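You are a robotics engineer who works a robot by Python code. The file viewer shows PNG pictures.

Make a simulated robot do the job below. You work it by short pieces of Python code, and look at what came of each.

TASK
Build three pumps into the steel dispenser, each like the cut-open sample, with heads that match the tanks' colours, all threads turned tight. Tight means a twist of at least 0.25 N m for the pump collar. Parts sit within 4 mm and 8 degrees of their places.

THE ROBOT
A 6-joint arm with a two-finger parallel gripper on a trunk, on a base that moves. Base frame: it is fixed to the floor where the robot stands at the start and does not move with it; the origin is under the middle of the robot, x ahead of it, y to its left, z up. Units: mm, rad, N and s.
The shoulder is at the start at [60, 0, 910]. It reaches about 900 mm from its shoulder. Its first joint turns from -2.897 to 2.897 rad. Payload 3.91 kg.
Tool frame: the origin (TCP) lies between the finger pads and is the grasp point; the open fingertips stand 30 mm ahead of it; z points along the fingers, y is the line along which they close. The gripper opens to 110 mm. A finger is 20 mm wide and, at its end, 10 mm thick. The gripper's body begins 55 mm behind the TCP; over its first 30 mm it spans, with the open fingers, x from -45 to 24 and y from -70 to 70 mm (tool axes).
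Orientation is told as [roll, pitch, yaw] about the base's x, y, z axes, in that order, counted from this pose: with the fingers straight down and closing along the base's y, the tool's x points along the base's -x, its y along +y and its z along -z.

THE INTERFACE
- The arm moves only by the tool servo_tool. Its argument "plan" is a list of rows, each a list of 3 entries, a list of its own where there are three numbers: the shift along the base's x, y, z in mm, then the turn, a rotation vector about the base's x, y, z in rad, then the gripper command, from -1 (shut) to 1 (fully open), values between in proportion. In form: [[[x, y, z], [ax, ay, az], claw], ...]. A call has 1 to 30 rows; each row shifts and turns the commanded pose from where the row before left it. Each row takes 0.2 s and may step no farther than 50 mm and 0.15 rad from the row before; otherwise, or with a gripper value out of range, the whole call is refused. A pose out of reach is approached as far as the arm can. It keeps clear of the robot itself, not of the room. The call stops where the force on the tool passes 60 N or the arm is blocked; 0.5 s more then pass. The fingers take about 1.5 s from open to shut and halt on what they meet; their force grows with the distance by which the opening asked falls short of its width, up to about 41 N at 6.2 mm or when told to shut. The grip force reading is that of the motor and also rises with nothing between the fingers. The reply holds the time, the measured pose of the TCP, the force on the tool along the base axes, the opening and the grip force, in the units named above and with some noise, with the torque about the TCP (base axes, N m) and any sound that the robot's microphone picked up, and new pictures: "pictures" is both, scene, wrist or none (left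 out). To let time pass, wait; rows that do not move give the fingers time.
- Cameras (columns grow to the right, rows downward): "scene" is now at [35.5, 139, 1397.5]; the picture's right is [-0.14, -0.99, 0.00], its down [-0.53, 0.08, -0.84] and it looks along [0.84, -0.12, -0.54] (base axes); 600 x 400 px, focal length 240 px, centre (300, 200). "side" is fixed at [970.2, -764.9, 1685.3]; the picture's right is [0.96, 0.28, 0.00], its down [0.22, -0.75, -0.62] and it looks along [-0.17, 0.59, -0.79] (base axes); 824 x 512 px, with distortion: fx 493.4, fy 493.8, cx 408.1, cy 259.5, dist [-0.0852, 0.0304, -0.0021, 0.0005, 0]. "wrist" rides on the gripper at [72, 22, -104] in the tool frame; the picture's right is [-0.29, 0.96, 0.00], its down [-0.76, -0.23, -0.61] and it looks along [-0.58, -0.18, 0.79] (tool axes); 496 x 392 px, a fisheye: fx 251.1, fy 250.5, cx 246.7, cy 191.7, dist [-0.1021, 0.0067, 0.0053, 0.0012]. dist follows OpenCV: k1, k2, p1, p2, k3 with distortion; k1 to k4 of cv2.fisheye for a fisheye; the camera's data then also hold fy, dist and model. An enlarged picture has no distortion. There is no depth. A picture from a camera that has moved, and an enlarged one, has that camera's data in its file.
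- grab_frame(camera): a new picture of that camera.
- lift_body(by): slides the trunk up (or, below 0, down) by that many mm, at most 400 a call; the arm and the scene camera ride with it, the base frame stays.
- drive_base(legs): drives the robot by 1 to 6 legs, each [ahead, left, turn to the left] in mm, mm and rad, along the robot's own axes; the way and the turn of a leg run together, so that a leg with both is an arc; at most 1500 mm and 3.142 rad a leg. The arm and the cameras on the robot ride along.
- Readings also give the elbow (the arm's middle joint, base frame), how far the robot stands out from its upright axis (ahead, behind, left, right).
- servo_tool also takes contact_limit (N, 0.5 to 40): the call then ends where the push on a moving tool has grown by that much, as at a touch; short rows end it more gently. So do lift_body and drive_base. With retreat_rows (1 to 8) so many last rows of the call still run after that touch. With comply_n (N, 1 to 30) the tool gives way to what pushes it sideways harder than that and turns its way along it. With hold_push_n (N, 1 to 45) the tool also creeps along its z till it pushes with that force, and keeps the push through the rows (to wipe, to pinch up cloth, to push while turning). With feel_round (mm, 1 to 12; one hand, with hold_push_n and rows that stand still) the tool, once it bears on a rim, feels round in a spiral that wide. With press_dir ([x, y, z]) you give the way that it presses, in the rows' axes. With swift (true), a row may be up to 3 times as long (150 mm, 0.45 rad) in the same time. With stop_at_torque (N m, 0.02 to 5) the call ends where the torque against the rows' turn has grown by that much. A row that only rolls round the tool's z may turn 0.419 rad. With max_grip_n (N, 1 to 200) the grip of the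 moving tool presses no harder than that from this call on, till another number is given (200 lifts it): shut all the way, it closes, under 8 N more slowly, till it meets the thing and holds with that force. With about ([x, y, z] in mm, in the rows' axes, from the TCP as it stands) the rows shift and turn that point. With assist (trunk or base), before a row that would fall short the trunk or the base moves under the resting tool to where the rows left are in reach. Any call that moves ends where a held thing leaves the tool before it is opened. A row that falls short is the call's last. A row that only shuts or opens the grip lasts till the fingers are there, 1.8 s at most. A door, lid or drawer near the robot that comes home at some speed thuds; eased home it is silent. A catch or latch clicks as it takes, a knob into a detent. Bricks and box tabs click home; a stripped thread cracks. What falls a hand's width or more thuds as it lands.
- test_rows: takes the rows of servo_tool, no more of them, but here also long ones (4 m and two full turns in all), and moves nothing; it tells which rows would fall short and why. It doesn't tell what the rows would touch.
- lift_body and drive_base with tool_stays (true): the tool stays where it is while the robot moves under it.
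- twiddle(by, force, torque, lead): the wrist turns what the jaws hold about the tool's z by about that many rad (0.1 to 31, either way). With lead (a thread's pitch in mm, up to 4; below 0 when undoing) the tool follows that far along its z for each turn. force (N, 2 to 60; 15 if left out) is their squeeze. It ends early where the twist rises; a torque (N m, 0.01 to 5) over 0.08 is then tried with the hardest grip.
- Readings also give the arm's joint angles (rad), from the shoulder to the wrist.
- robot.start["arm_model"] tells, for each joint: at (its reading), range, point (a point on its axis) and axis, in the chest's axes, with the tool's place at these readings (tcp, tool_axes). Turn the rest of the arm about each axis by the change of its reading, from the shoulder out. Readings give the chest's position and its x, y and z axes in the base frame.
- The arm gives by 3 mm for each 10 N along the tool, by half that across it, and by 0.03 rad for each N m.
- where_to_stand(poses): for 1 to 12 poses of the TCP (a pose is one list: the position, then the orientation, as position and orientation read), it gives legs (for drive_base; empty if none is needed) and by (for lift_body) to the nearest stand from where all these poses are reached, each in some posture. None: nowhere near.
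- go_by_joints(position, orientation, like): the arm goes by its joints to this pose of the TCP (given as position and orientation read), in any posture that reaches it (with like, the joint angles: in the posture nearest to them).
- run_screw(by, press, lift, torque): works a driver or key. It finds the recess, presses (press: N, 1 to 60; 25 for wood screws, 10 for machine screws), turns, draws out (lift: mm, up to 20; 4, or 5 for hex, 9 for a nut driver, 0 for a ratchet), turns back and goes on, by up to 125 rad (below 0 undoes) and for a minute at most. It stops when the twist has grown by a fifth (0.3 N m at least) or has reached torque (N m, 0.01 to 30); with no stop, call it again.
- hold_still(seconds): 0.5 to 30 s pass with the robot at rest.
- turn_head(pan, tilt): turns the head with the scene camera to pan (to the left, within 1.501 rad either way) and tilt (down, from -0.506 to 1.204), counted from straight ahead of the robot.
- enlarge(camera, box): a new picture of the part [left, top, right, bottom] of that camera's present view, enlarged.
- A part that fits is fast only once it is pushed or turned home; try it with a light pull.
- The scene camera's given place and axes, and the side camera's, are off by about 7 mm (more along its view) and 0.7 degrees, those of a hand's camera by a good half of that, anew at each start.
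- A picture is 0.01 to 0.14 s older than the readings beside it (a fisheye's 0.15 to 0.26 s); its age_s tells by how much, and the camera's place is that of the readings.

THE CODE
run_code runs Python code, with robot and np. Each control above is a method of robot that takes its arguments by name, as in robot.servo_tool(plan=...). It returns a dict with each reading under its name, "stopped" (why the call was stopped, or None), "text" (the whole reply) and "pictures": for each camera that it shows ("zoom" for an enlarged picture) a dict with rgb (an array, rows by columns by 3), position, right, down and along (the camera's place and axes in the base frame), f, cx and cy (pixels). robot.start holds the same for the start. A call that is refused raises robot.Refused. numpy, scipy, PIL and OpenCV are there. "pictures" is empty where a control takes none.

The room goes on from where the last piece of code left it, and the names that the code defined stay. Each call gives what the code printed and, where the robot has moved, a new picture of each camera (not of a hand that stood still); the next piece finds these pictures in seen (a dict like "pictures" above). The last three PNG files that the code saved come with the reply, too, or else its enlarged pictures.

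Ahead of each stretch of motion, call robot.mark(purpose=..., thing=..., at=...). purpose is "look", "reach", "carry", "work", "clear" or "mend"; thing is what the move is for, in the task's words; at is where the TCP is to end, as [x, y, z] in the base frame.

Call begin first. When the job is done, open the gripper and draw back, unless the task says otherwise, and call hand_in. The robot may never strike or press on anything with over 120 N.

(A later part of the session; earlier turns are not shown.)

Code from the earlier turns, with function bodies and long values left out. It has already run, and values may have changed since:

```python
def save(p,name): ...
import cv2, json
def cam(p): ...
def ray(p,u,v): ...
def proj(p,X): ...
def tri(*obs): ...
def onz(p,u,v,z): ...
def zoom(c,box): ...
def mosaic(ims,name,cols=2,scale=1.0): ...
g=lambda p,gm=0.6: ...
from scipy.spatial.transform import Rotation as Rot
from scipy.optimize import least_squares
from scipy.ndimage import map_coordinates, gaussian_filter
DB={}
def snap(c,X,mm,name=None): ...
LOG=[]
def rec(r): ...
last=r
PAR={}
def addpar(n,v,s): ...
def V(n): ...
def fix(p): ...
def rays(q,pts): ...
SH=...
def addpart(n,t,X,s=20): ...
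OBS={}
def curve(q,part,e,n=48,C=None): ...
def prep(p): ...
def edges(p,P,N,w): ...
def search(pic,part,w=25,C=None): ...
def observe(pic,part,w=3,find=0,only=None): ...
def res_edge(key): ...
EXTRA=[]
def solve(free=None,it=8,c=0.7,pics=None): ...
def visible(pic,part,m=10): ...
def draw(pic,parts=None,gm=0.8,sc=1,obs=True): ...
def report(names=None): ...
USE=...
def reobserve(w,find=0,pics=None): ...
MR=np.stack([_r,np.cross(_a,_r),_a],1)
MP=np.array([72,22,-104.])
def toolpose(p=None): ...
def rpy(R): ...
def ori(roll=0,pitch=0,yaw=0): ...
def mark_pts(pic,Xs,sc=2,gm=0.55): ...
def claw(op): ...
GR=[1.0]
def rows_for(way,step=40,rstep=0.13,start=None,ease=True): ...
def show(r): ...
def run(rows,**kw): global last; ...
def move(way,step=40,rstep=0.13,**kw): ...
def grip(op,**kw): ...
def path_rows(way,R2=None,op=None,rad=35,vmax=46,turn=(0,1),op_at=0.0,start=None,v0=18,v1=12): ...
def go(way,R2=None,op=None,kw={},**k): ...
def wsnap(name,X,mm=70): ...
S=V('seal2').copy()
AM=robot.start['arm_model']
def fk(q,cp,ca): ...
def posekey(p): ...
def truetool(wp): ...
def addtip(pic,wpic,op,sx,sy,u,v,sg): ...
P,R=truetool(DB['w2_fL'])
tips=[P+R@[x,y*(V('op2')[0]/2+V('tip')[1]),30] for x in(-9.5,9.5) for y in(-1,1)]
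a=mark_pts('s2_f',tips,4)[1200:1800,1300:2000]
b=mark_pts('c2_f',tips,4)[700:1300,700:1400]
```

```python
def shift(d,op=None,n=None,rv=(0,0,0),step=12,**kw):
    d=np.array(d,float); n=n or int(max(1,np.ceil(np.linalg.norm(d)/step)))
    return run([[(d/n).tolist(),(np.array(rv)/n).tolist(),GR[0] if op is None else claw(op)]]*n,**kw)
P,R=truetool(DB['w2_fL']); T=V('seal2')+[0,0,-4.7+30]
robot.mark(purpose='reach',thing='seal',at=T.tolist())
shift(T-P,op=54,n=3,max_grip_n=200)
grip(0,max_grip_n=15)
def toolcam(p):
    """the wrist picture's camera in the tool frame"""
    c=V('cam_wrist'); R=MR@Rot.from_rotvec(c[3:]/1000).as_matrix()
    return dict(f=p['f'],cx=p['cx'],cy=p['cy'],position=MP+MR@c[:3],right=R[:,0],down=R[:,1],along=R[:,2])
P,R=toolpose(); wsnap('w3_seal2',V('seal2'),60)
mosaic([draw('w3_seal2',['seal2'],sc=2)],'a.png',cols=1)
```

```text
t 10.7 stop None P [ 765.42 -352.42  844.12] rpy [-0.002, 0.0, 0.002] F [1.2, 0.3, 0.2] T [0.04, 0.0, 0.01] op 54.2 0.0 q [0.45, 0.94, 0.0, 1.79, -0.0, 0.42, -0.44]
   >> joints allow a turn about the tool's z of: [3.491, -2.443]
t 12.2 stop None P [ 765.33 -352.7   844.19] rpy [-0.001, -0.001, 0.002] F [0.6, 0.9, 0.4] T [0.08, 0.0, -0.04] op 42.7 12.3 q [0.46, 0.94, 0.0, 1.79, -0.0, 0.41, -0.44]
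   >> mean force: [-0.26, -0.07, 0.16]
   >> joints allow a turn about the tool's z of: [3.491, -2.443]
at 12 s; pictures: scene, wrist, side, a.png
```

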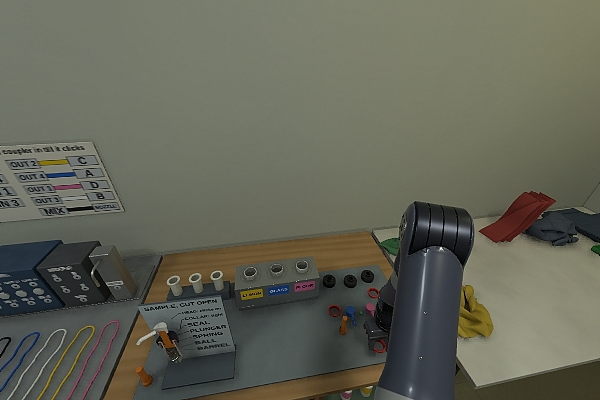

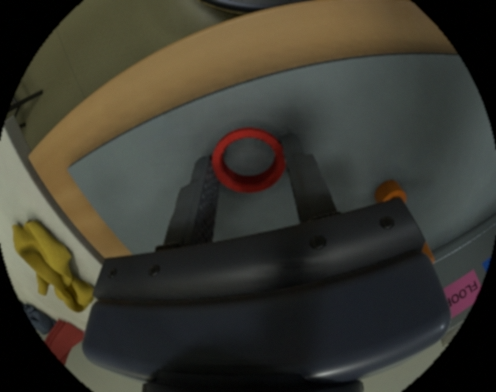

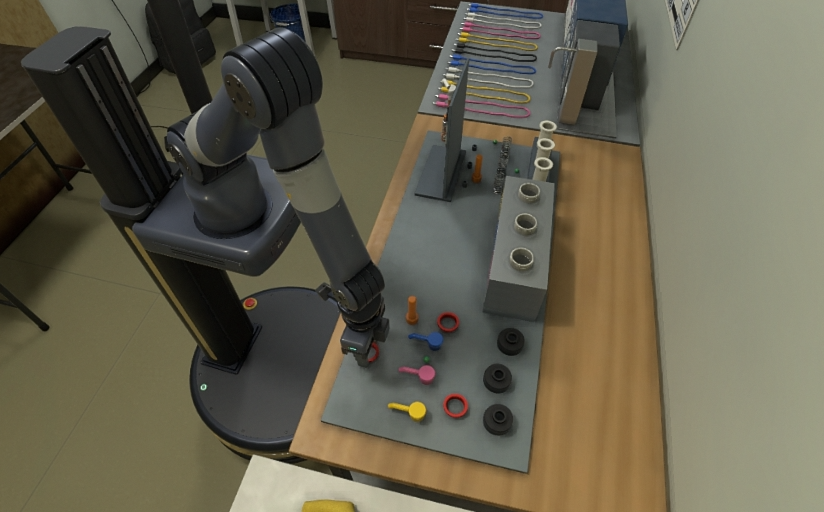

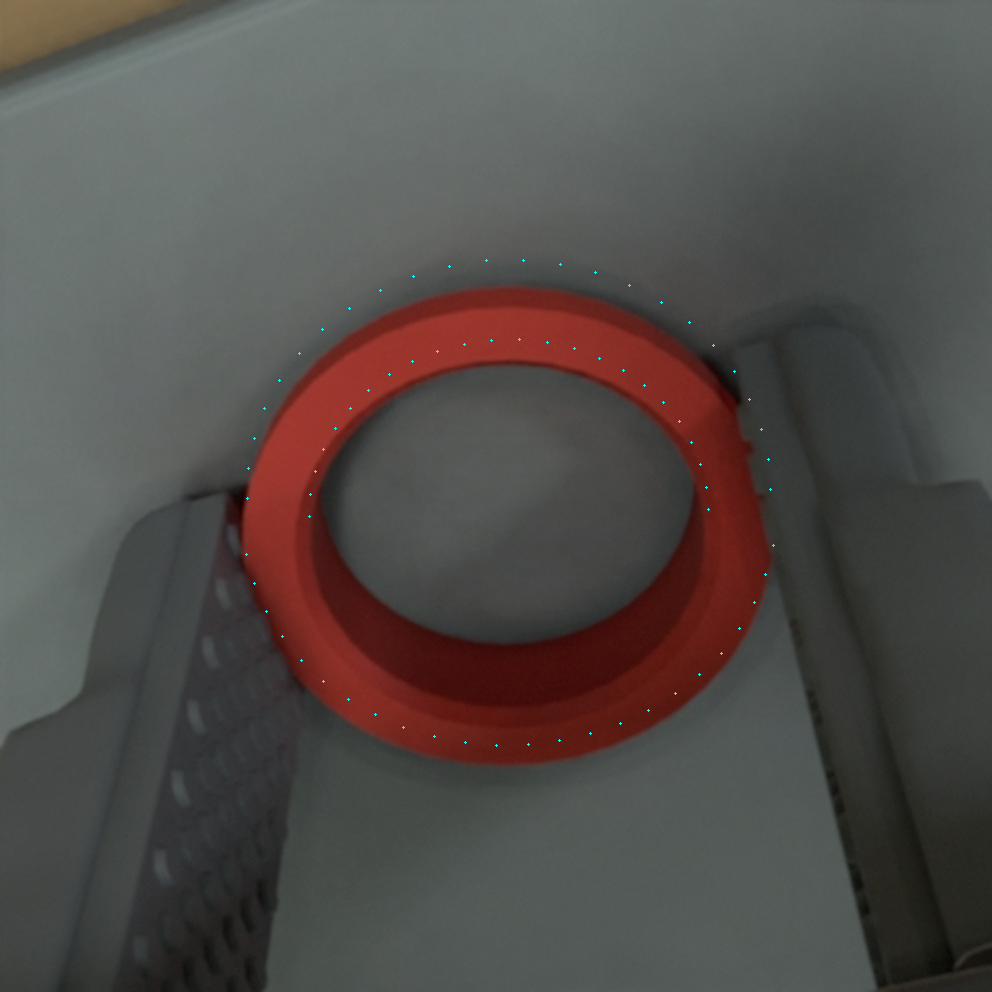

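```python
def circ(q,C,ax,r,arc,n=48,lim=1.5):
    if arc=='sphere':
        d=C-q['position']; d/=np.linalg.norm(d); a=np.cross(d,[0.1,0.2,1.]); a/=np.linalg.norm(a); b=np.cross(d,a); th=np.linspace(0,2*np.pi,n,endpoint=False)
    else:
        d=C-q['position']; d=d-ax*(d@ax); a=d/np.linalg.norm(d); b=np.cross(ax,a)
        th={'far':np.linspace(-lim,lim,n),'near':np.pi+np.linspace(-lim,lim,n),'all':np.linspace(0,2*np.pi,n,endpoint=False)}[arc] if isinstance(arc,str) else np.linspace(arc[0],arc[1],n)
    U=np.outer(np.cos(th),a)+np.outer(np.sin(th),b); T=-np.outer(np.sin(th),a)+np.outer(np.cos(th),b)
    P=proj(q,C+r*U); t=proj(q,C+r*U+0.01*T)-P; t/=np.linalg.norm(t,axis=1)[:,None]; N=np.stack([t[:,1],-t[:,0]],1)
    s=((proj(q,C+(r+0.01)*U)-P)*N).sum(1)/0.01; N*=np.sign(s)[:,None]
    return P,N,np.abs(s)
def val(x): return V(x)[0] if isinstance(x,str) else x
def fitpart(p,q,E,X0,up=(0,0,1.),tilt=0.0,find=20,sig=(30,30,30),ws=(5,3,2,2),name='a.png',sc=2,gm=0.7):
    """fit a part's rim edges E=[(r,dz,arc)] in picture p seen by camera q; gives position and axis"""
    X0=np.array(X0,float); up=np.array(up,float); E=[(val(r),val(z),a) for r,z,a in E]; im=prep(p)
    e1=np.cross(up,[0,1,0.]); e1/=np.linalg.norm(e1); e2=np.cross(up,e1)
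    def axis(x): a=up+x[3]*e1+x[4]*e2; return a/np.linalg.norm(a)
    x=np.r_[X0,0,0]; sh=np.zeros(2)
    if find:
        cs=[circ(q,X0+up*z,up,r,a,24) for r,z,a in E]; P=np.vstack([c[0] for c in cs]); N=np.vstack([c[1] for c in cs])
        gy,gx=np.gradient(im,axis=(0,1)); d=np.arange(-find,find+1); H,W=im.shape[:2]; S=np.zeros((len(d),len(d)))
        for a,n in zip(P,N):
            ix=np.ix_(np.clip(int(a[1])+d,0,H-1),np.clip(int(a[0])+d,0,W-1)); S+=np.sqrt(np.linalg.norm(gx[ix]*n[0]+gy[ix]*n[1],axis=2))
        j,i=np.unravel_index(np.argmax(gaussian_filter(S,1)),S.shape); sh=np.array([d[i],d[j]],float)
    for w in ws:
        ob=[]
        for r,z,a in E:
            P,N,s=circ(q,x[:3]+axis(x)*z,axis(x),r,a); Pe,ok=edges(p,P+sh,N,w); ob.append((r,z,a,Pe[ok],s[ok],rays(q,Pe[ok])))
        def f(x,pri=True):
            ax=axis(x); o=q['position']; out=[]
            for r,z,a,Pe,s,d in ob:
                C=x[:3]+ax*z
                if a=='sphere': out.append((np.linalg.norm(np.cross(C-o,d),axis=1)-r)*s)
                else: out.append((np.linalg.norm(o+d*(((C-o)@ax)/(d@ax))[:,None]-C,axis=1)-r)*s)
            out=np.concatenate(out)
            return np.r_[out,(x[:3]-X0)/np.array(sig),x[3:]/max(tilt,1e-5)] if pri else out
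        def loss(z):
            c=0.7**2; rho=np.stack([c*np.log1p(z/c),1/(1+z/c),-1/c/(1+z/c)**2]); rho[:,-5:]=np.stack([z[-5:],np.ones(5),np.zeros(5)]); return rho
        x=least_squares(f,x,x_scale=[1,1,1,.01,.01],loss='soft_l1').x if sh.any() else x
        x=least_squares(f,x,x_scale=[1,1,1,.01,.01],loss=loss).x; sh=np.zeros(2)
    r_=f(x,False); I=cv2.resize(g(p,gm),None,fx=sc,fy=sc,interpolation=cv2.INTER_CUBIC)
    for r,z,a in E:
        for b in circ(q,x[:3]+axis(x)*z,axis(x),r,a,24)[0]: cv2.circle(I,(int(b[0]*sc),int(b[1]*sc)),2 if sc>1 else 1,(0,255,255),-1)
    fitpart.im=I; fitpart.q=(int((np.abs(r_)<1).sum()),len(r_),round(float(np.median(np.abs(r_))),2))
    return x[:3],axis(x)
DN=np.array([0,0,-1.])
X,ax=fitpart(DB['w3_seal2'],toolcam(DB['w3_seal2']),SH['seal'],[0,0,25],up=DN,tilt=0.1); print('in tool',X,ax*1000,fitpart.q); i1=fitpart.im
snap('side',V('seal2'),60,'s3_f'); snap('scene',V('seal2'),60,'c3_f')
print('side',fitpart(DB['s3_f'],fix(DB['s3_f']),[('seal_R',0,(-2,-0.5)),('seal_ri',-1.3,(-2.5,-1.5))],V('seal2'),sig=(5,5,.1),find=5,sc=1),fitpart.q); i2=fitpart.im
print('scene',fitpart(DB['c3_f'],fix(DB['c3_f']),SH['seal'],V('seal2'),sig=(5,5,.1),find=5,sc=1),fitpart.q); i3=fitpart.im
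mosaic([i1],'a.png',cols=1); mosaic([i2,i3],'b.png'); print(toolpose(),cam(DB['w3_seal2']))
```

```text
in tool [-0.62 -0.06 24.71] [   8.87    8.93 -999.92] (129, 135, 0.2)
side (array([ 763.92, -353.  ,  819.88]), array([ 0., -0.,  1.])) (84, 92, 0.1)
scene (array([ 764.51, -353.63,  819.88]), array([-0.,  0.,  1.])) (82, 105, 0.45)
(array([ 765.33, -352.7 ,  844.19]), array([[-1., -0.,  0.],
       [-0.,  1., -0.],
       [-0., -0., -1.]])) {'position': array([ 693.2, -330.7,  948.1]), 'right': array([ 0.29,  0.96, -0.  ]), 'down': array([ 0.76, -0.23,  0.61]), 'along': array([ 0.58, -0.18, -0.79]), 'f': 887.9, 'cx': 244.5, 'cy': 377.4, 'age_s': 0.203, 'cam': 'wrist', 'img': array([[[132.96, 112.98,  79.27],
        [132.97, 112.88,  79.15],
        [133.2 , 113.06,  79.34],
        ...,
        [ 97.21, 104.1 , 102.75],
        [ 96.74, 103.52, 102.61],
        [ 96.3 , 103.39, 102.91]],

       [[132.84, 113.1 ,  79.56],
        [132.75, 112.81,  79.15],
        [133.14, 112.99,  79.29],
        ...,
        [ 97.59, 104.69, 103.07],
        [ 97.19, 104.34, 103.19],
        [ 96.78, 104.34, 103.49]],

       [[132.45, 112.7 ,  79.41],
        [132.19, 112.33,  78.87],
        [132.83, 112.62,  79.06],
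        ...,
        [ 97.88, 105.31, 103.52],
        [ 97.65, 105.14, 103.71],
        [ 97.27, 105.09, 103.84]],

       ...,

       [[ 59.26,  62.56,  59.12],
        [ 59.39,  62.86,  59.42],
        [ 60.04,  63.38,  59.86],
        ...,
        [ 39.62,  40.13,  36.28],
        [ 39.82,  39.64,  36.22],
        [ 40.23,  39.1 ,  36.21]],

       [[ 59.13,  62.68,  58.85],
        [ 59.3 ,  62.99,  59.42],
        [ 59.66,  63.02,  59.56],
        ...,
        [ 40.04,  40.16,  36.09],
        [ 40.53,  40.05,  36.21],
        [ 41.05,  39.44,  36.2 ]],

       [[ 59.1 ,  62.61,  58.96],
        [ 59.17,  62.73,  59.23],
        [ 59.28,  62.7 ,  59.24],
        ...,
        [ 40.68,  40.64,  36.12],
        [ 41.45,  40.83,  36.4 ],
        [ 41.85,  40.03,  36.17]]], shape=(496, 496, 3))}
at 12 s; pictures: a.png, b.png
```

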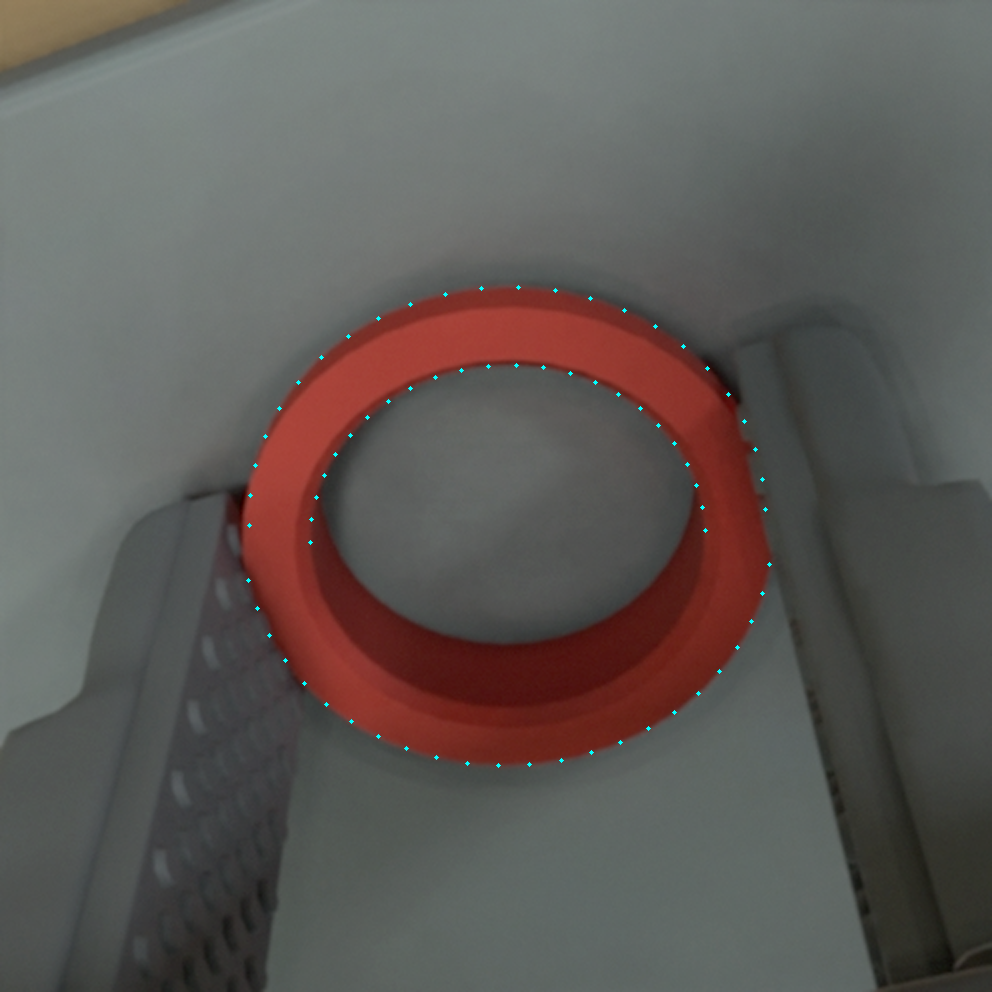

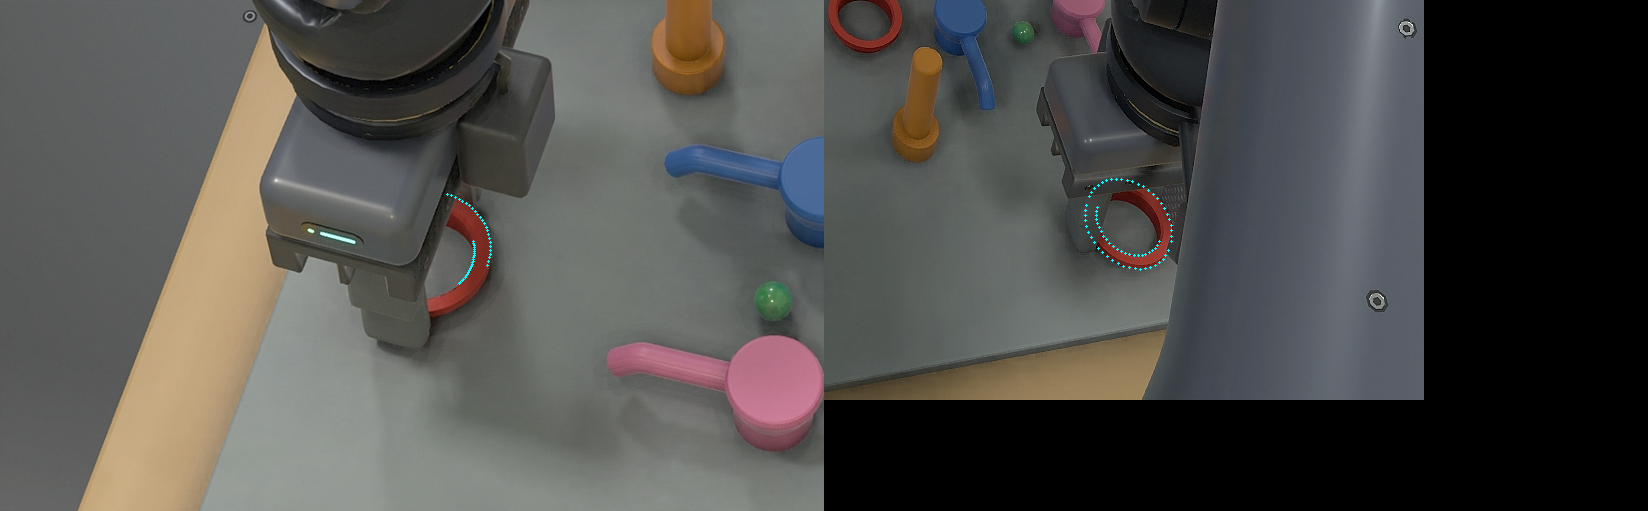

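```python
def cam(p): return {k:v for k,v in p.items() if k not in('rgb','img')}
CUR=[np.array([763.5,-352.8,844.6]),ori(-0.001,0,0.002)]
def run(rows,**kw):
    global last
    for i in range(0,len(rows),30):
        part=rows[i:i+30]; P0,_=toolpose(); last=rec(robot.servo_tool(plan=part,**kw)); GR[0]=part[-1][2]
        if last['stopped'] or any(k in kw for k in('hold_push_n','comply_n')): CUR[0],CUR[1]=toolpose()
        else:
            for d,rv,_ in part: CUR[0]=CUR[0]+d; CUR[1]=Rot.from_rotvec(rv).as_matrix()@CUR[1]
        if last['stopped']: break
    show(last); return last
def show(r):
    P,R=toolpose(); print('t',r['clock'],'stop',r['stopped'],'P',P,'cur',CUR[0],'rpy',np.round(rpy(R),3).tolist(),'F',r['force'],'T',r['wrist_torque'],'op',r['opening'],r['grip_force'],'q',np.round(r['joint angles'],2).tolist())
    known=('clock','position','orientation','force:','wrist_torque','opening','grip_force','joint angles','elbow','trunk travel','robot x','stands out','chest','head pan','joints allow')
    for l in r['text'].split('\n'):
        if not l.startswith(known): print('   >>',l)
def go(way,R2=None,op=None,kw={},test=True,**k):
    rows=path_rows(way,R2,op,start=(CUR[0].copy(),CUR[1].copy()),**k)
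    if test:
        t=robot.test_rows(plan=rows[:30])['text']
        assert t.startswith('every row'),t
    return run(rows,**kw)
def intool(X): return CUR[1].T@(np.array(X)-CUR[0])
def wfit(name,E,Xt,mm=60,up=None,**k):
    """wrist close-up round the tool-frame point Xt, and the fit there"""
    P,R=toolpose(); p=wsnap(name,P+R@np.array(Xt,float),mm)
    X,ax=fitpart(p,toolcam(p),E,Xt,up=CUR[1].T@[0,0,1.] if up is None else up,**k); print(name,'in tool',X,'expected',np.array(Xt,float),'axis',ax*1000,fitpart.q); return X,ax
N=V('neckY').copy()
robot.mark(purpose='carry',thing='seal',at=[N[0]-.6,N[1],N[2]+4+24.7])
go([[763.5,-352.8,960],[N[0]-0.6,N[1],1045],[N[0]-0.6,N[1],N[2]+37+20]],rad=70)
P,R=toolpose(); wsnap('w4',P+R@[0,0,42],75)
mosaic([draw('w4',['neckY'],sc=2)],'a.png',cols=1)
```

```text
t 16.6 stop None P [1003.71   52.67 1003.96] cur [1004.3    51.85 1002.13] rpy [-0.001, 0.001, 0.0] F [0.4, 0.7, 0.4] T [0.0, 0.02, 0.01] op 42.7 12.4 q [-0.38, 1.11, 0.0, 0.7, 0.0, 1.33, 0.39]
at 17 s; pictures: scene, wrist, side, a.png
```

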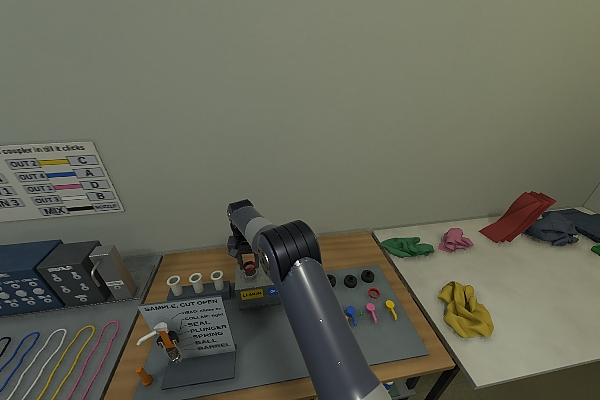

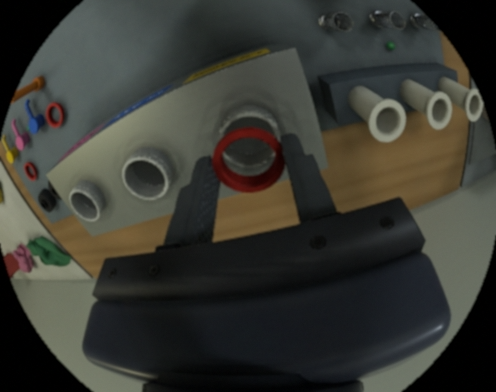

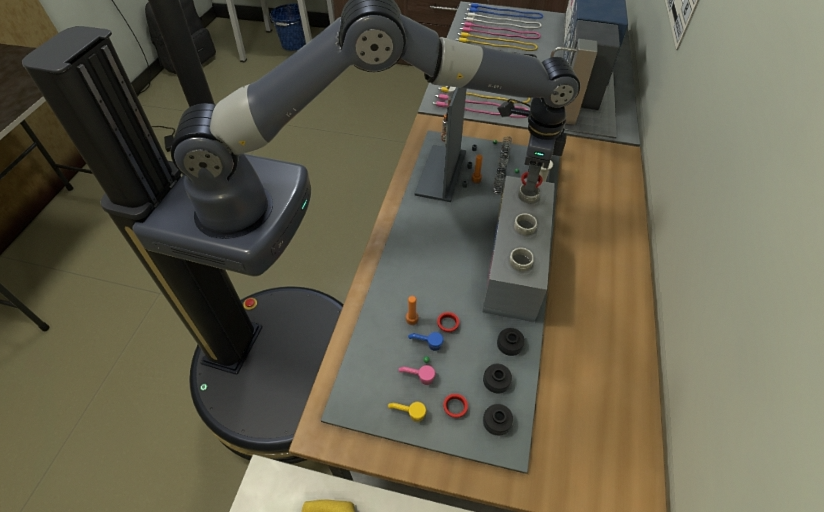

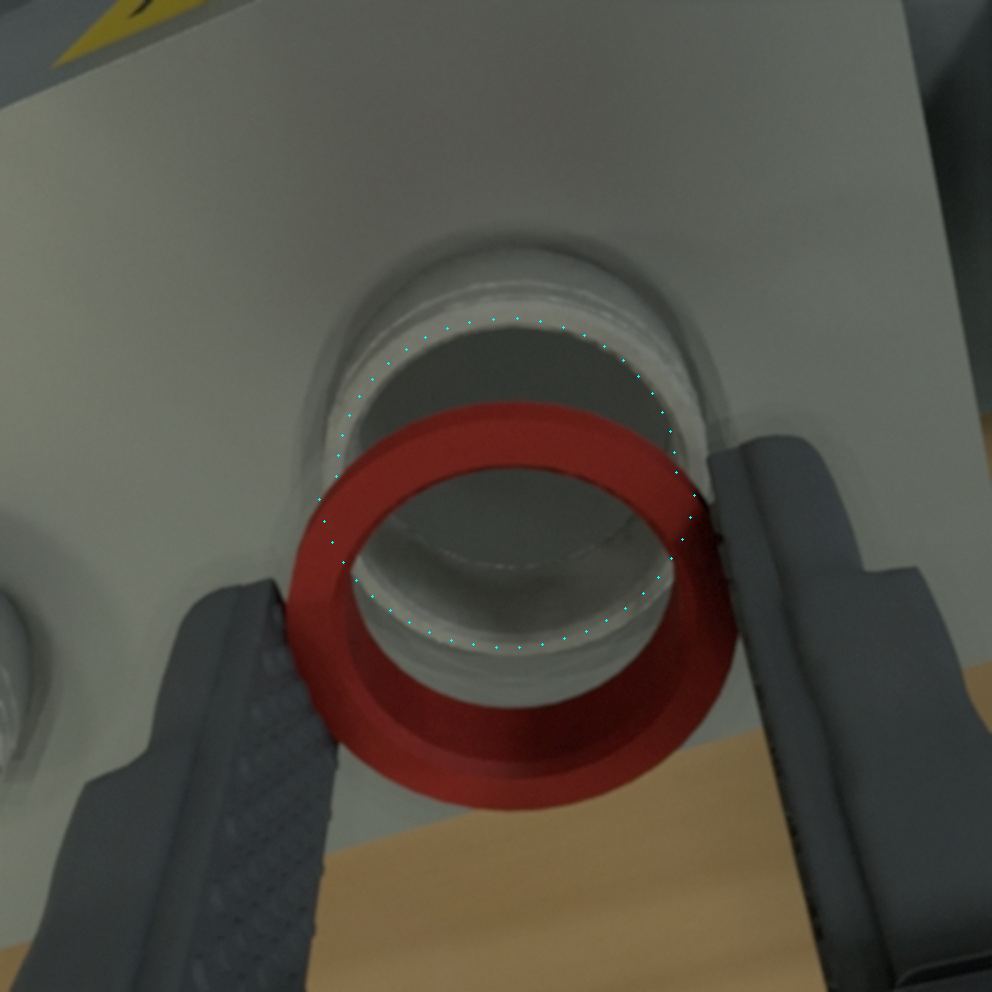

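```python
NE=[('neck_R',0,(-0.85,0.85)),('neck_ri',0,(np.pi-1.1,np.pi+1.1))]
Xs,axs=wfit('w4s',SH['seal'],[-.6,0,24.7],up=DN,tilt=0.05,find=6); i1=fitpart.im
Xn,axn=wfit('w4n',NE,intool(V('neckY')),find=12); i2=fitpart.im
for n,X,mm in [('neckB',V('neckB'),70),('neckP',V('neckP'),70),('bar1',V('bar1'),70),('bar2',V('bar2'),70),('bar3',V('bar3'),70),('spr',[930,250,840],120),('seal1',V('seal1'),70)]: wsnap('w4_'+n,X,mm)
snap('side',V('neckY')+[0,0,20],60,'s4'); snap('scene',V('neckY')+[0,0,20],60,'c4')
mosaic([i1,i2],'a.png'); mosaic([draw('w4_'+n) for n in ['neckB','neckP','bar1','bar2','bar3','spr']],'b.png',cols=3); mosaic([draw('s4',['neckY']),draw('c4',['neckY'])],'c.png')
```

```text
w4s in tool [-0.68 -0.13 24.85] expected [-0.6  0.  24.7] axis [   9.34    0.04 -999.96] (129, 137, 0.19)
w4n in tool [-1.15  0.37 56.29] expected [-0.6   0.06 57.  ] axis [   -0.    -1. -1000.] (90, 94, 0.22)
at 17 s; pictures: a.png, b.png, c.png
```

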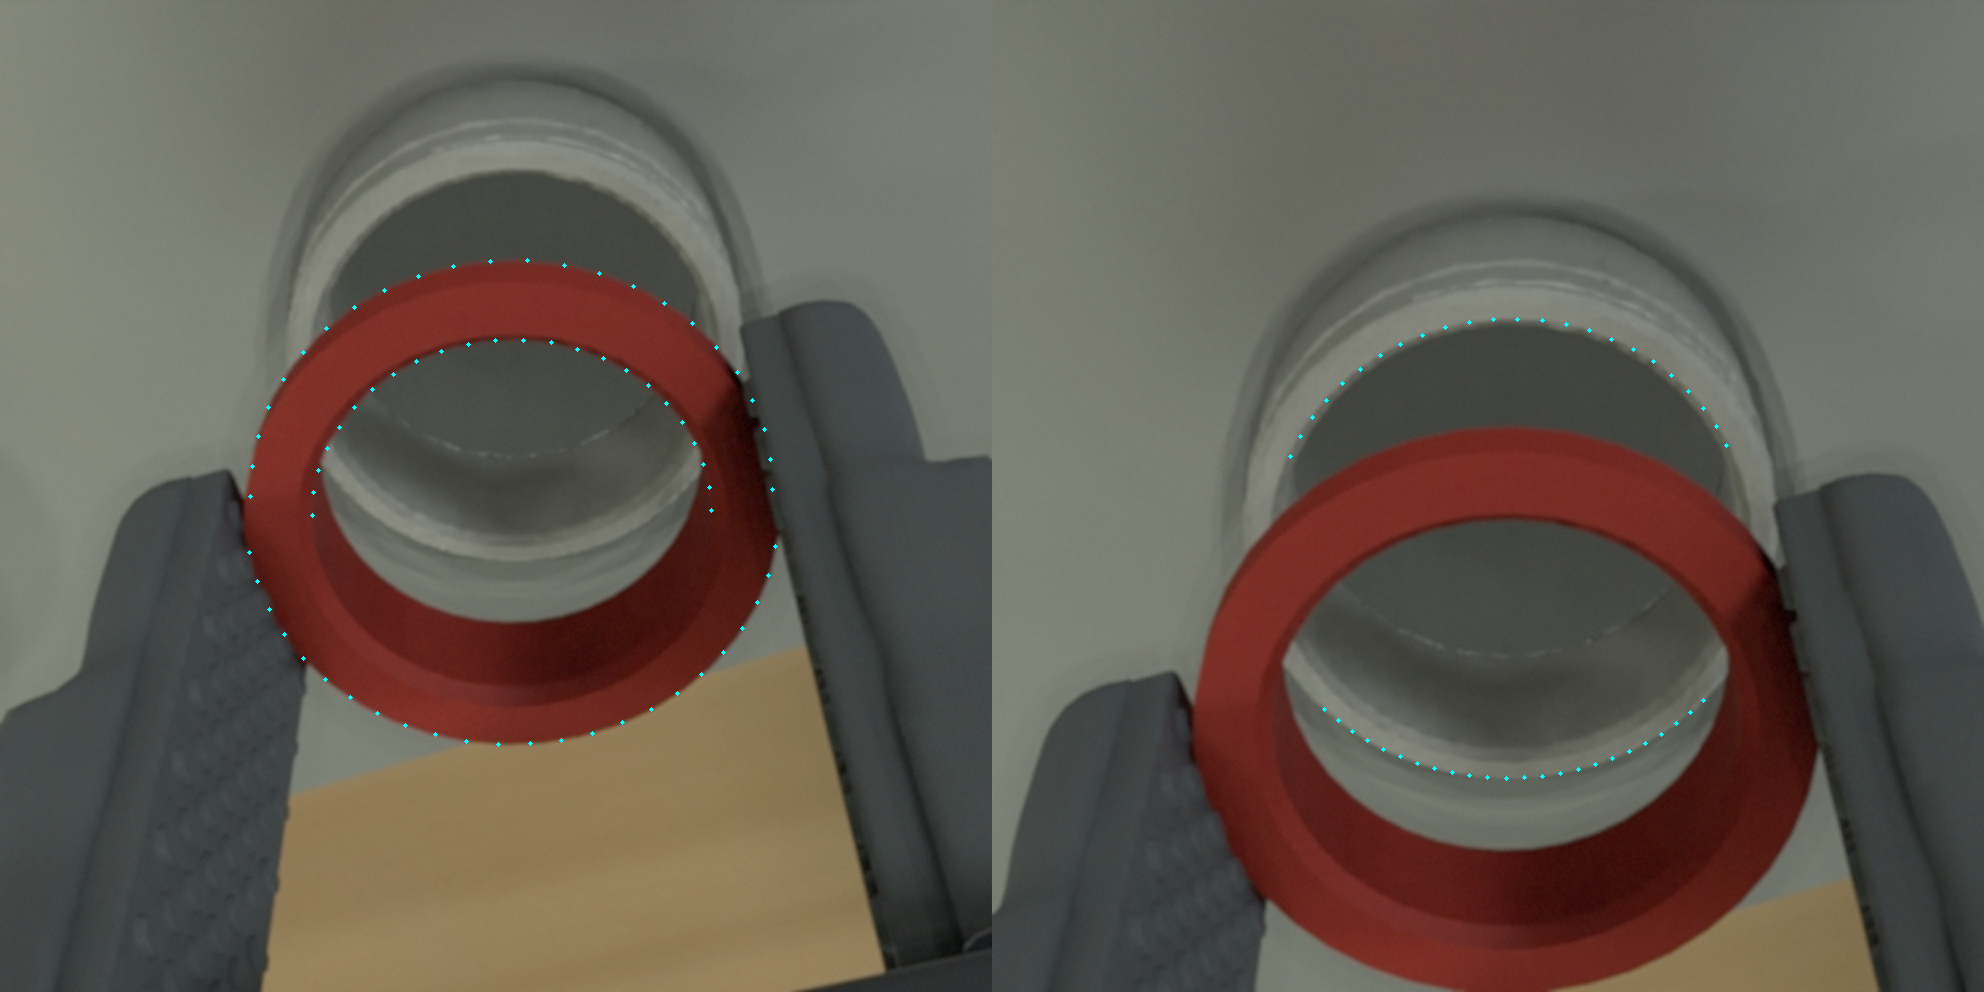

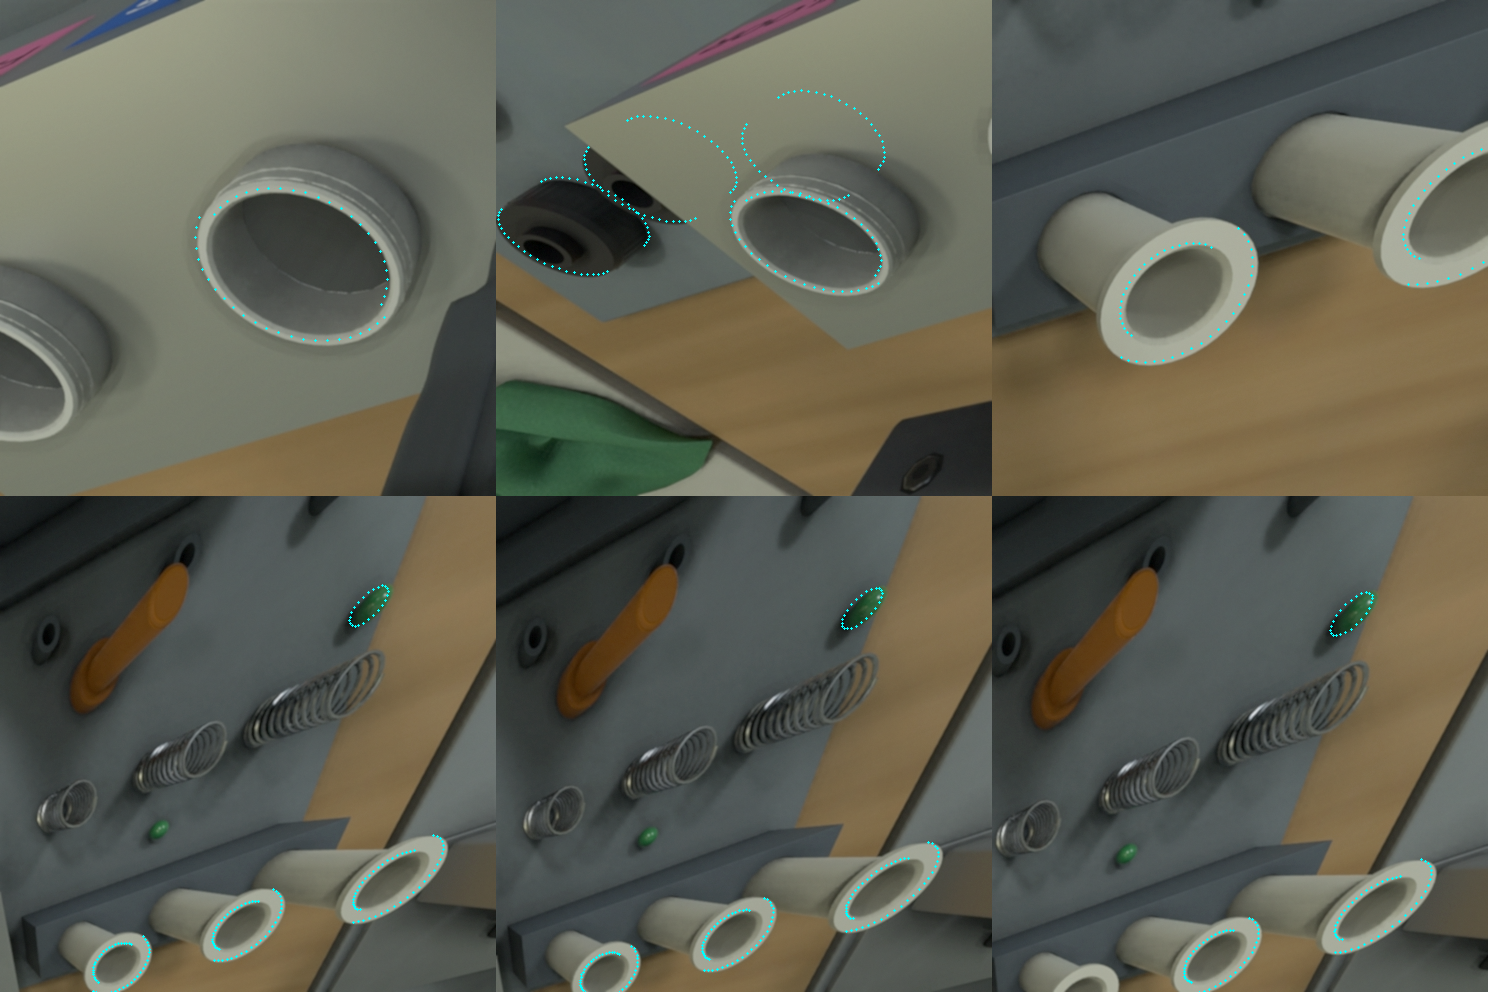

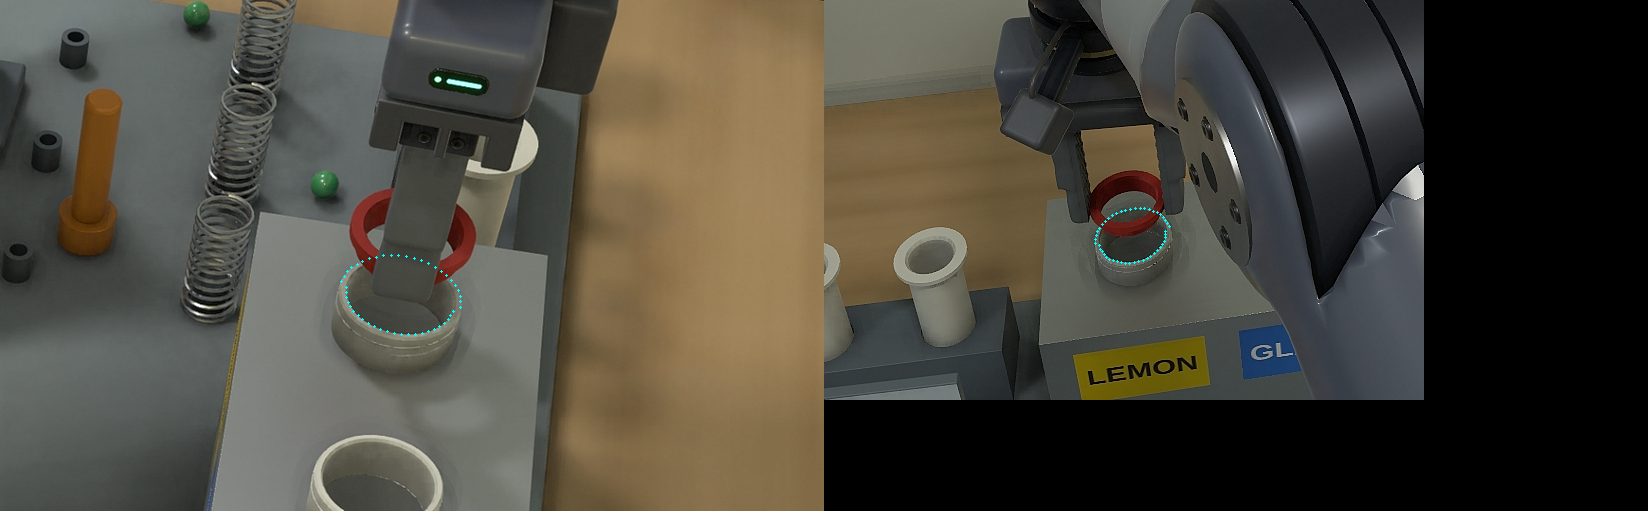

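```python
d=CUR[1]@(Xn-Xs); CUR[0]=V('neckY')-CUR[1]@Xn
robot.mark(purpose='carry',thing='seal',at=(CUR[0]+[d[0],d[1],-27]).tolist())
rows=[[[d[0],d[1],-5],[0,0,0],-1]]+[[[0,0,-5],[0,0,0],-1]]*3+[[[0,0,-3],[0,0,0],-1]]*3
run(rows,contact_limit=6)
Xs2,_=wfit('w5s',SH['seal'],Xs,up=DN,tilt=0.05,find=10); i1=fitpart.im
snap('side',V('neckY')+[0,0,5],60,'s5'); snap('scene',V('neckY')+[0,0,5],60,'c5')
mosaic([i1],'a.png',cols=1); mosaic([g(DB['s5'],.8),g(DB['c5'],.8)],'b.png')
```

```text
t 18.6 stop stopped in row 7: the force on the tool changed by as much as was asked; the commanded pose now lies on the row's line, as far along as the tool got P [1006.42   53.13  981.3 ] cur [1006.42   53.13  981.3 ] rpy [-0.001, -0.001, 0.001] F [1.9, 0.1, 0.6] T [0.01, -0.02, -0.01] op 42.7 12.0 q [-0.38, 1.14, 0.0, 0.72, 0.0, 1.29, 0.39]
   >> stopped in row 7: the force on the tool changed by as much as was asked; the commanded pose now lies on the row's line, as far along as the tool got
w5s in tool [-0.67 -0.11 24.77] expected [-0.68 -0.13 24.85] axis [   5.21   -0.18 -999.99] (133, 140, 0.22)
at 19 s; pictures: scene, wrist, side, a.png, b.png
```

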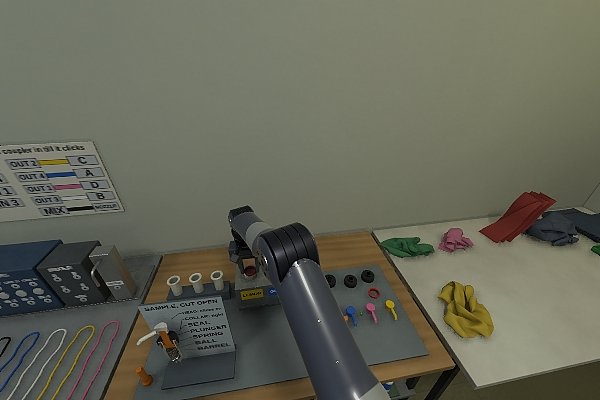

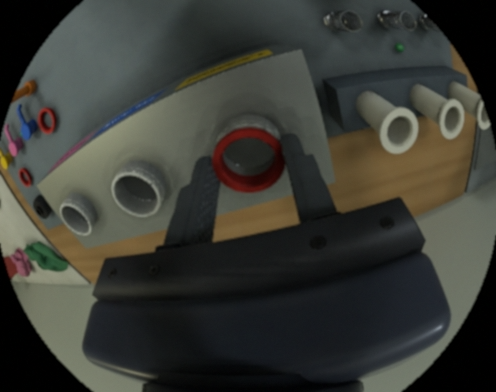

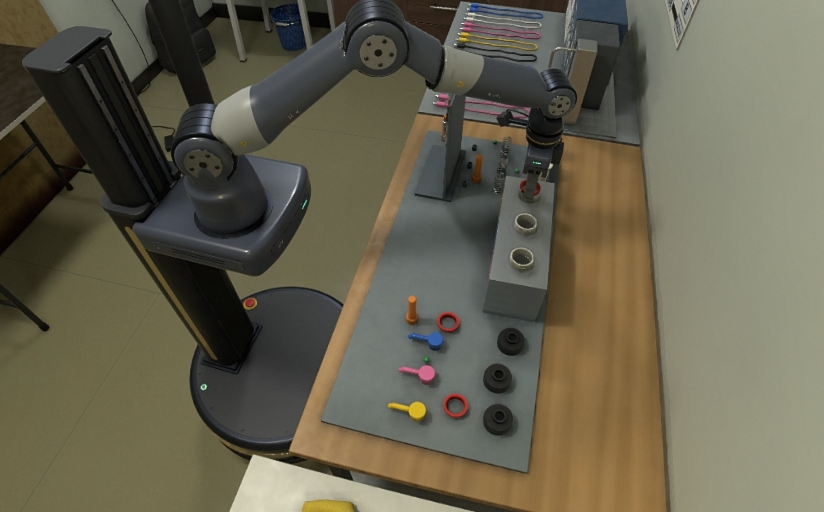

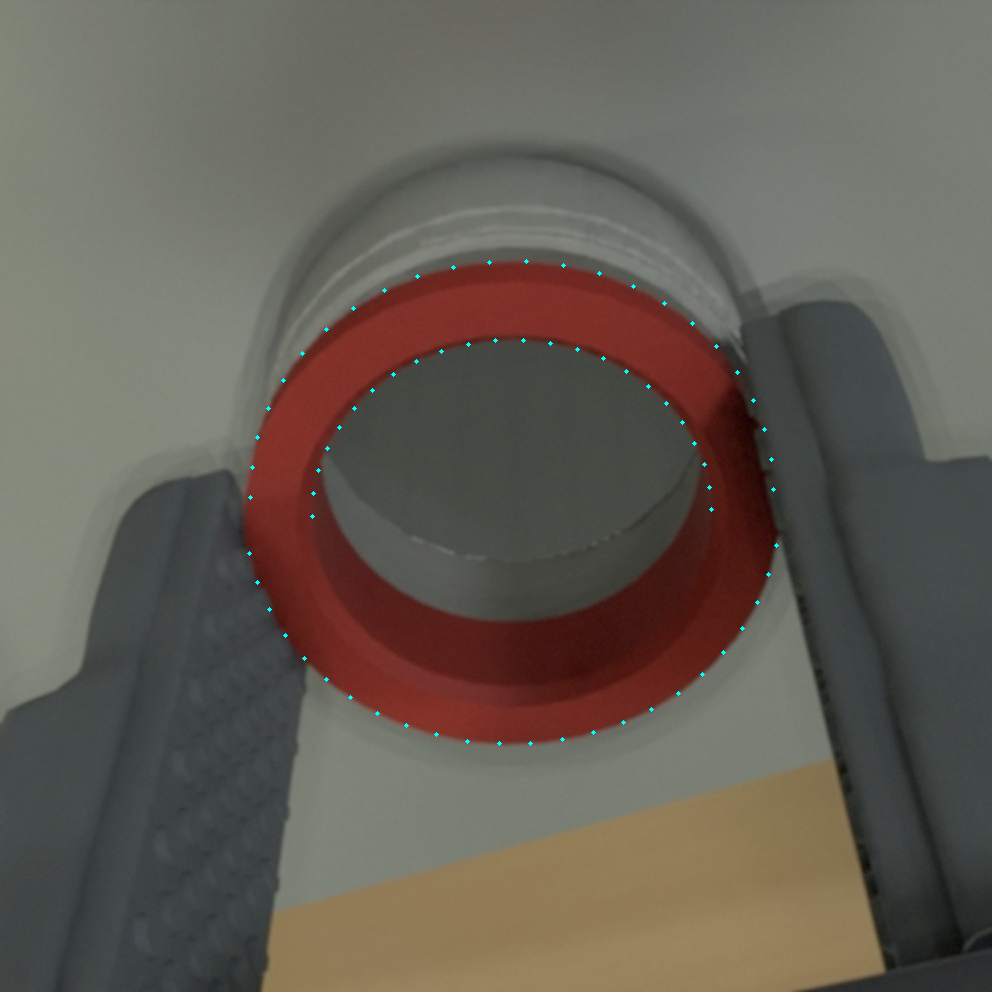

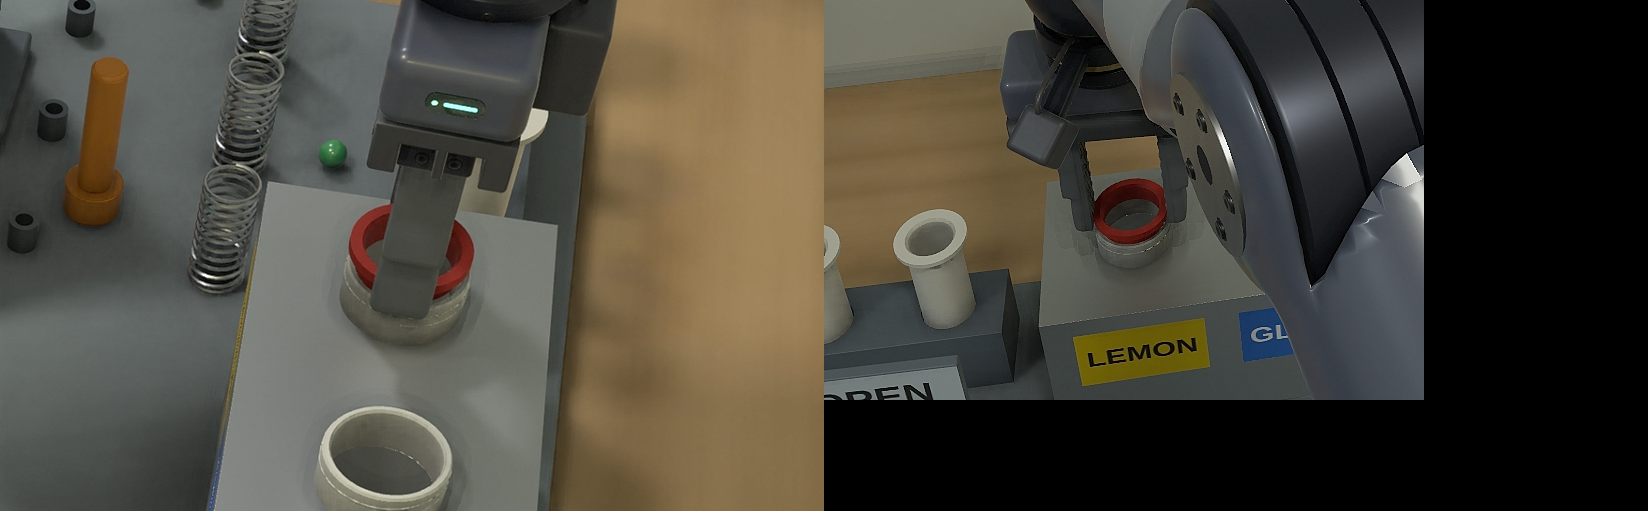

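```python
for n in ['neckB','neckP','bar1']: USE['w4_'+n]=[n]; observe('w4_'+n,n,3,8)
USE['w4_bar2']=['bar2','bar3']; observe('w4_bar2','bar2',2,5); observe('w4_bar2','bar3',2,5); observe('w4_bar2','ballL',2,5)
solve(it=5); reobserve(1.5,pics=['w4_neckB','w4_neckP','w4_bar1','w4_bar2']); solve(it=3)
report(['cam_wrist','neckY','neckB','neckP','bar1','bar2','bar3','ballL','neck_R','neck_ri','bar_R','bar_ri','bar_c']); print('w4 true',truetool(DB['w4_neckB'])[0],'from neckY',V('neckY')-CUR[1]@Xn)
XB,_=wfit('w5B',SH['neck'],intool(V('neckB')),find=20); print('tool from neckB',V('neckB')-CUR[1]@XB)
print('side',fitpart(DB['s5'],fix(DB['s5']),[('seal_R',0,(-2,-0.5)),('seal_R',0,(0.6,1.8))],V('neckY')+[0,0,8],sig=(.5,.5,10),find=8,sc=1),fitpart.q)
print('scene',fitpart(DB['c5'],fix(DB['c5']),SH['seal'],V('neckY')+[0,0,8],sig=(.5,.5,10),find=8,sc=1),fitpart.q)
```

```text
cam_wrist [-1.39 -1.66 -1.96 -3.45 -1.17  3.76] +- [0.32 0.36 0.53 1.9  1.88 1.28]
neckY [1005.28   52.4   945.88] +- [0.71 0.71 0.76]
neckB [1010.25  -42.27  945.79] +- [0.65 0.64 0.73]
neckP [1015.22 -137.03  945.77] +- [0.62 0.61 0.71]
bar1 [1026.15  177.82  923.29] +- [0.83 0.82 0.85]
bar2 [1023.75  252.67  923.32] +- [0.9 0.9 0.9]
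bar3 [1021.31  327.52  923.32] +- [0.98 0.98 0.94]
ballL [892.55 363.14 814.97] +- [1.01 0.97 0.96]
neck_R [22.07] +- [0.05]
neck_ri [19.78] +- [0.05]
bar_R [21.45] +- [0.07]
bar_ri [14.7] +- [0.08]
bar_c [-0.11] +- [0.14]
w4 true [1003.44   52.42 1003.36] from neckY [1004.08   52.1  1002.17]
w5B in tool [ -6.23 -94.64  34.77] expected [ -3.71 -95.35  35.64] axis [   -0.92    -1.35 -1000.  ] (85, 96, 0.28)
tool from neckB [1003.9    52.42  980.43]
side (array([1004.35,   52.4 ,  956.56]), array([ 0., -0.,  1.])) (86, 91, 0.07)
scene (array([1005.3 ,   52.51,  955.95]), array([-0.,  0.,  1.])) (115, 129, 0.2)
at 19 s; pictures: 173_zoom.png
```

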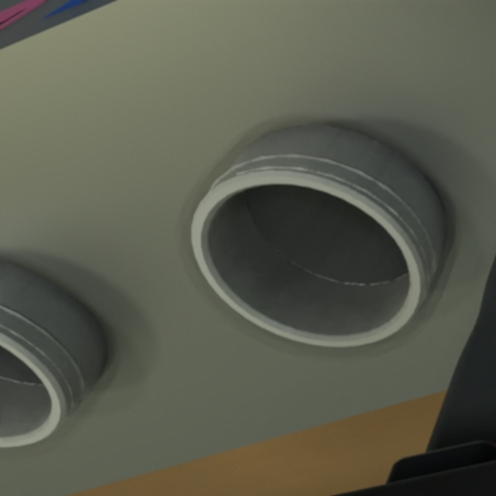

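```python
robot.mark(purpose='work',thing='seal',at=[1004.7,52.4,974.7])
rows=[[[0.8,0,-1],[0,0,0],-1]]+[[[0,0,-2],[0,0,0],-1]]*4
run(rows,contact_limit=16,max_grip_n=22)
def seal_height(neck,tag):
    snap('side',V(neck)+[0,0,5],60,'s'+tag); snap('scene',V(neck)+[0,0,5],60,'c'+tag)
    a=fitpart(DB['s'+tag],fix(DB['s'+tag]),[('seal_R',0,(-2,-0.5)),('seal_R',0,(0.6,1.8))],V(neck)+[0,0,6],sig=(2,.5,10),find=10,sc=1); print('side',a[0]-V(neck),fitpart.q); i1=fitpart.im
    b=fitpart(DB['c'+tag],fix(DB['c'+tag]),SH['seal'],V(neck)+[0,0,6],sig=(.5,2,10),find=8,sc=1); print('scene',b[0]-V(neck),fitpart.q); mosaic([i1,fitpart.im],'b.png')
Xs2,_=wfit('w6s',SH['seal'],Xs,up=DN,tilt=0.05,find=10); mosaic([fitpart.im],'a.png',cols=1)
seal_height('neckY','6')
```

```text
t 20.1 stop None P [1005.98   53.44  977.41] cur [1007.22   53.13  972.3 ] rpy [0.001, -0.003, 0.002] F [-1.3, -0.9, 10.7] T [-0.01, 0.03, 0.0] op 42.6 19.9 q [-0.38, 1.15, 0.0, 0.71, 0.0, 1.28, 0.39]
w6s in tool [-0.69 -0.13 24.81] expected [-0.68 -0.13 24.85] axis [   6.93   -0.52 -999.98] (131, 140, 0.24)
side [-0.48 -0.02  7.11] (87, 89, 0.09)
scene [-0.04  0.06  6.86] (116, 137, 0.28)
at 20 s; pictures: scene, wrist, side, a.png, b.png
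```

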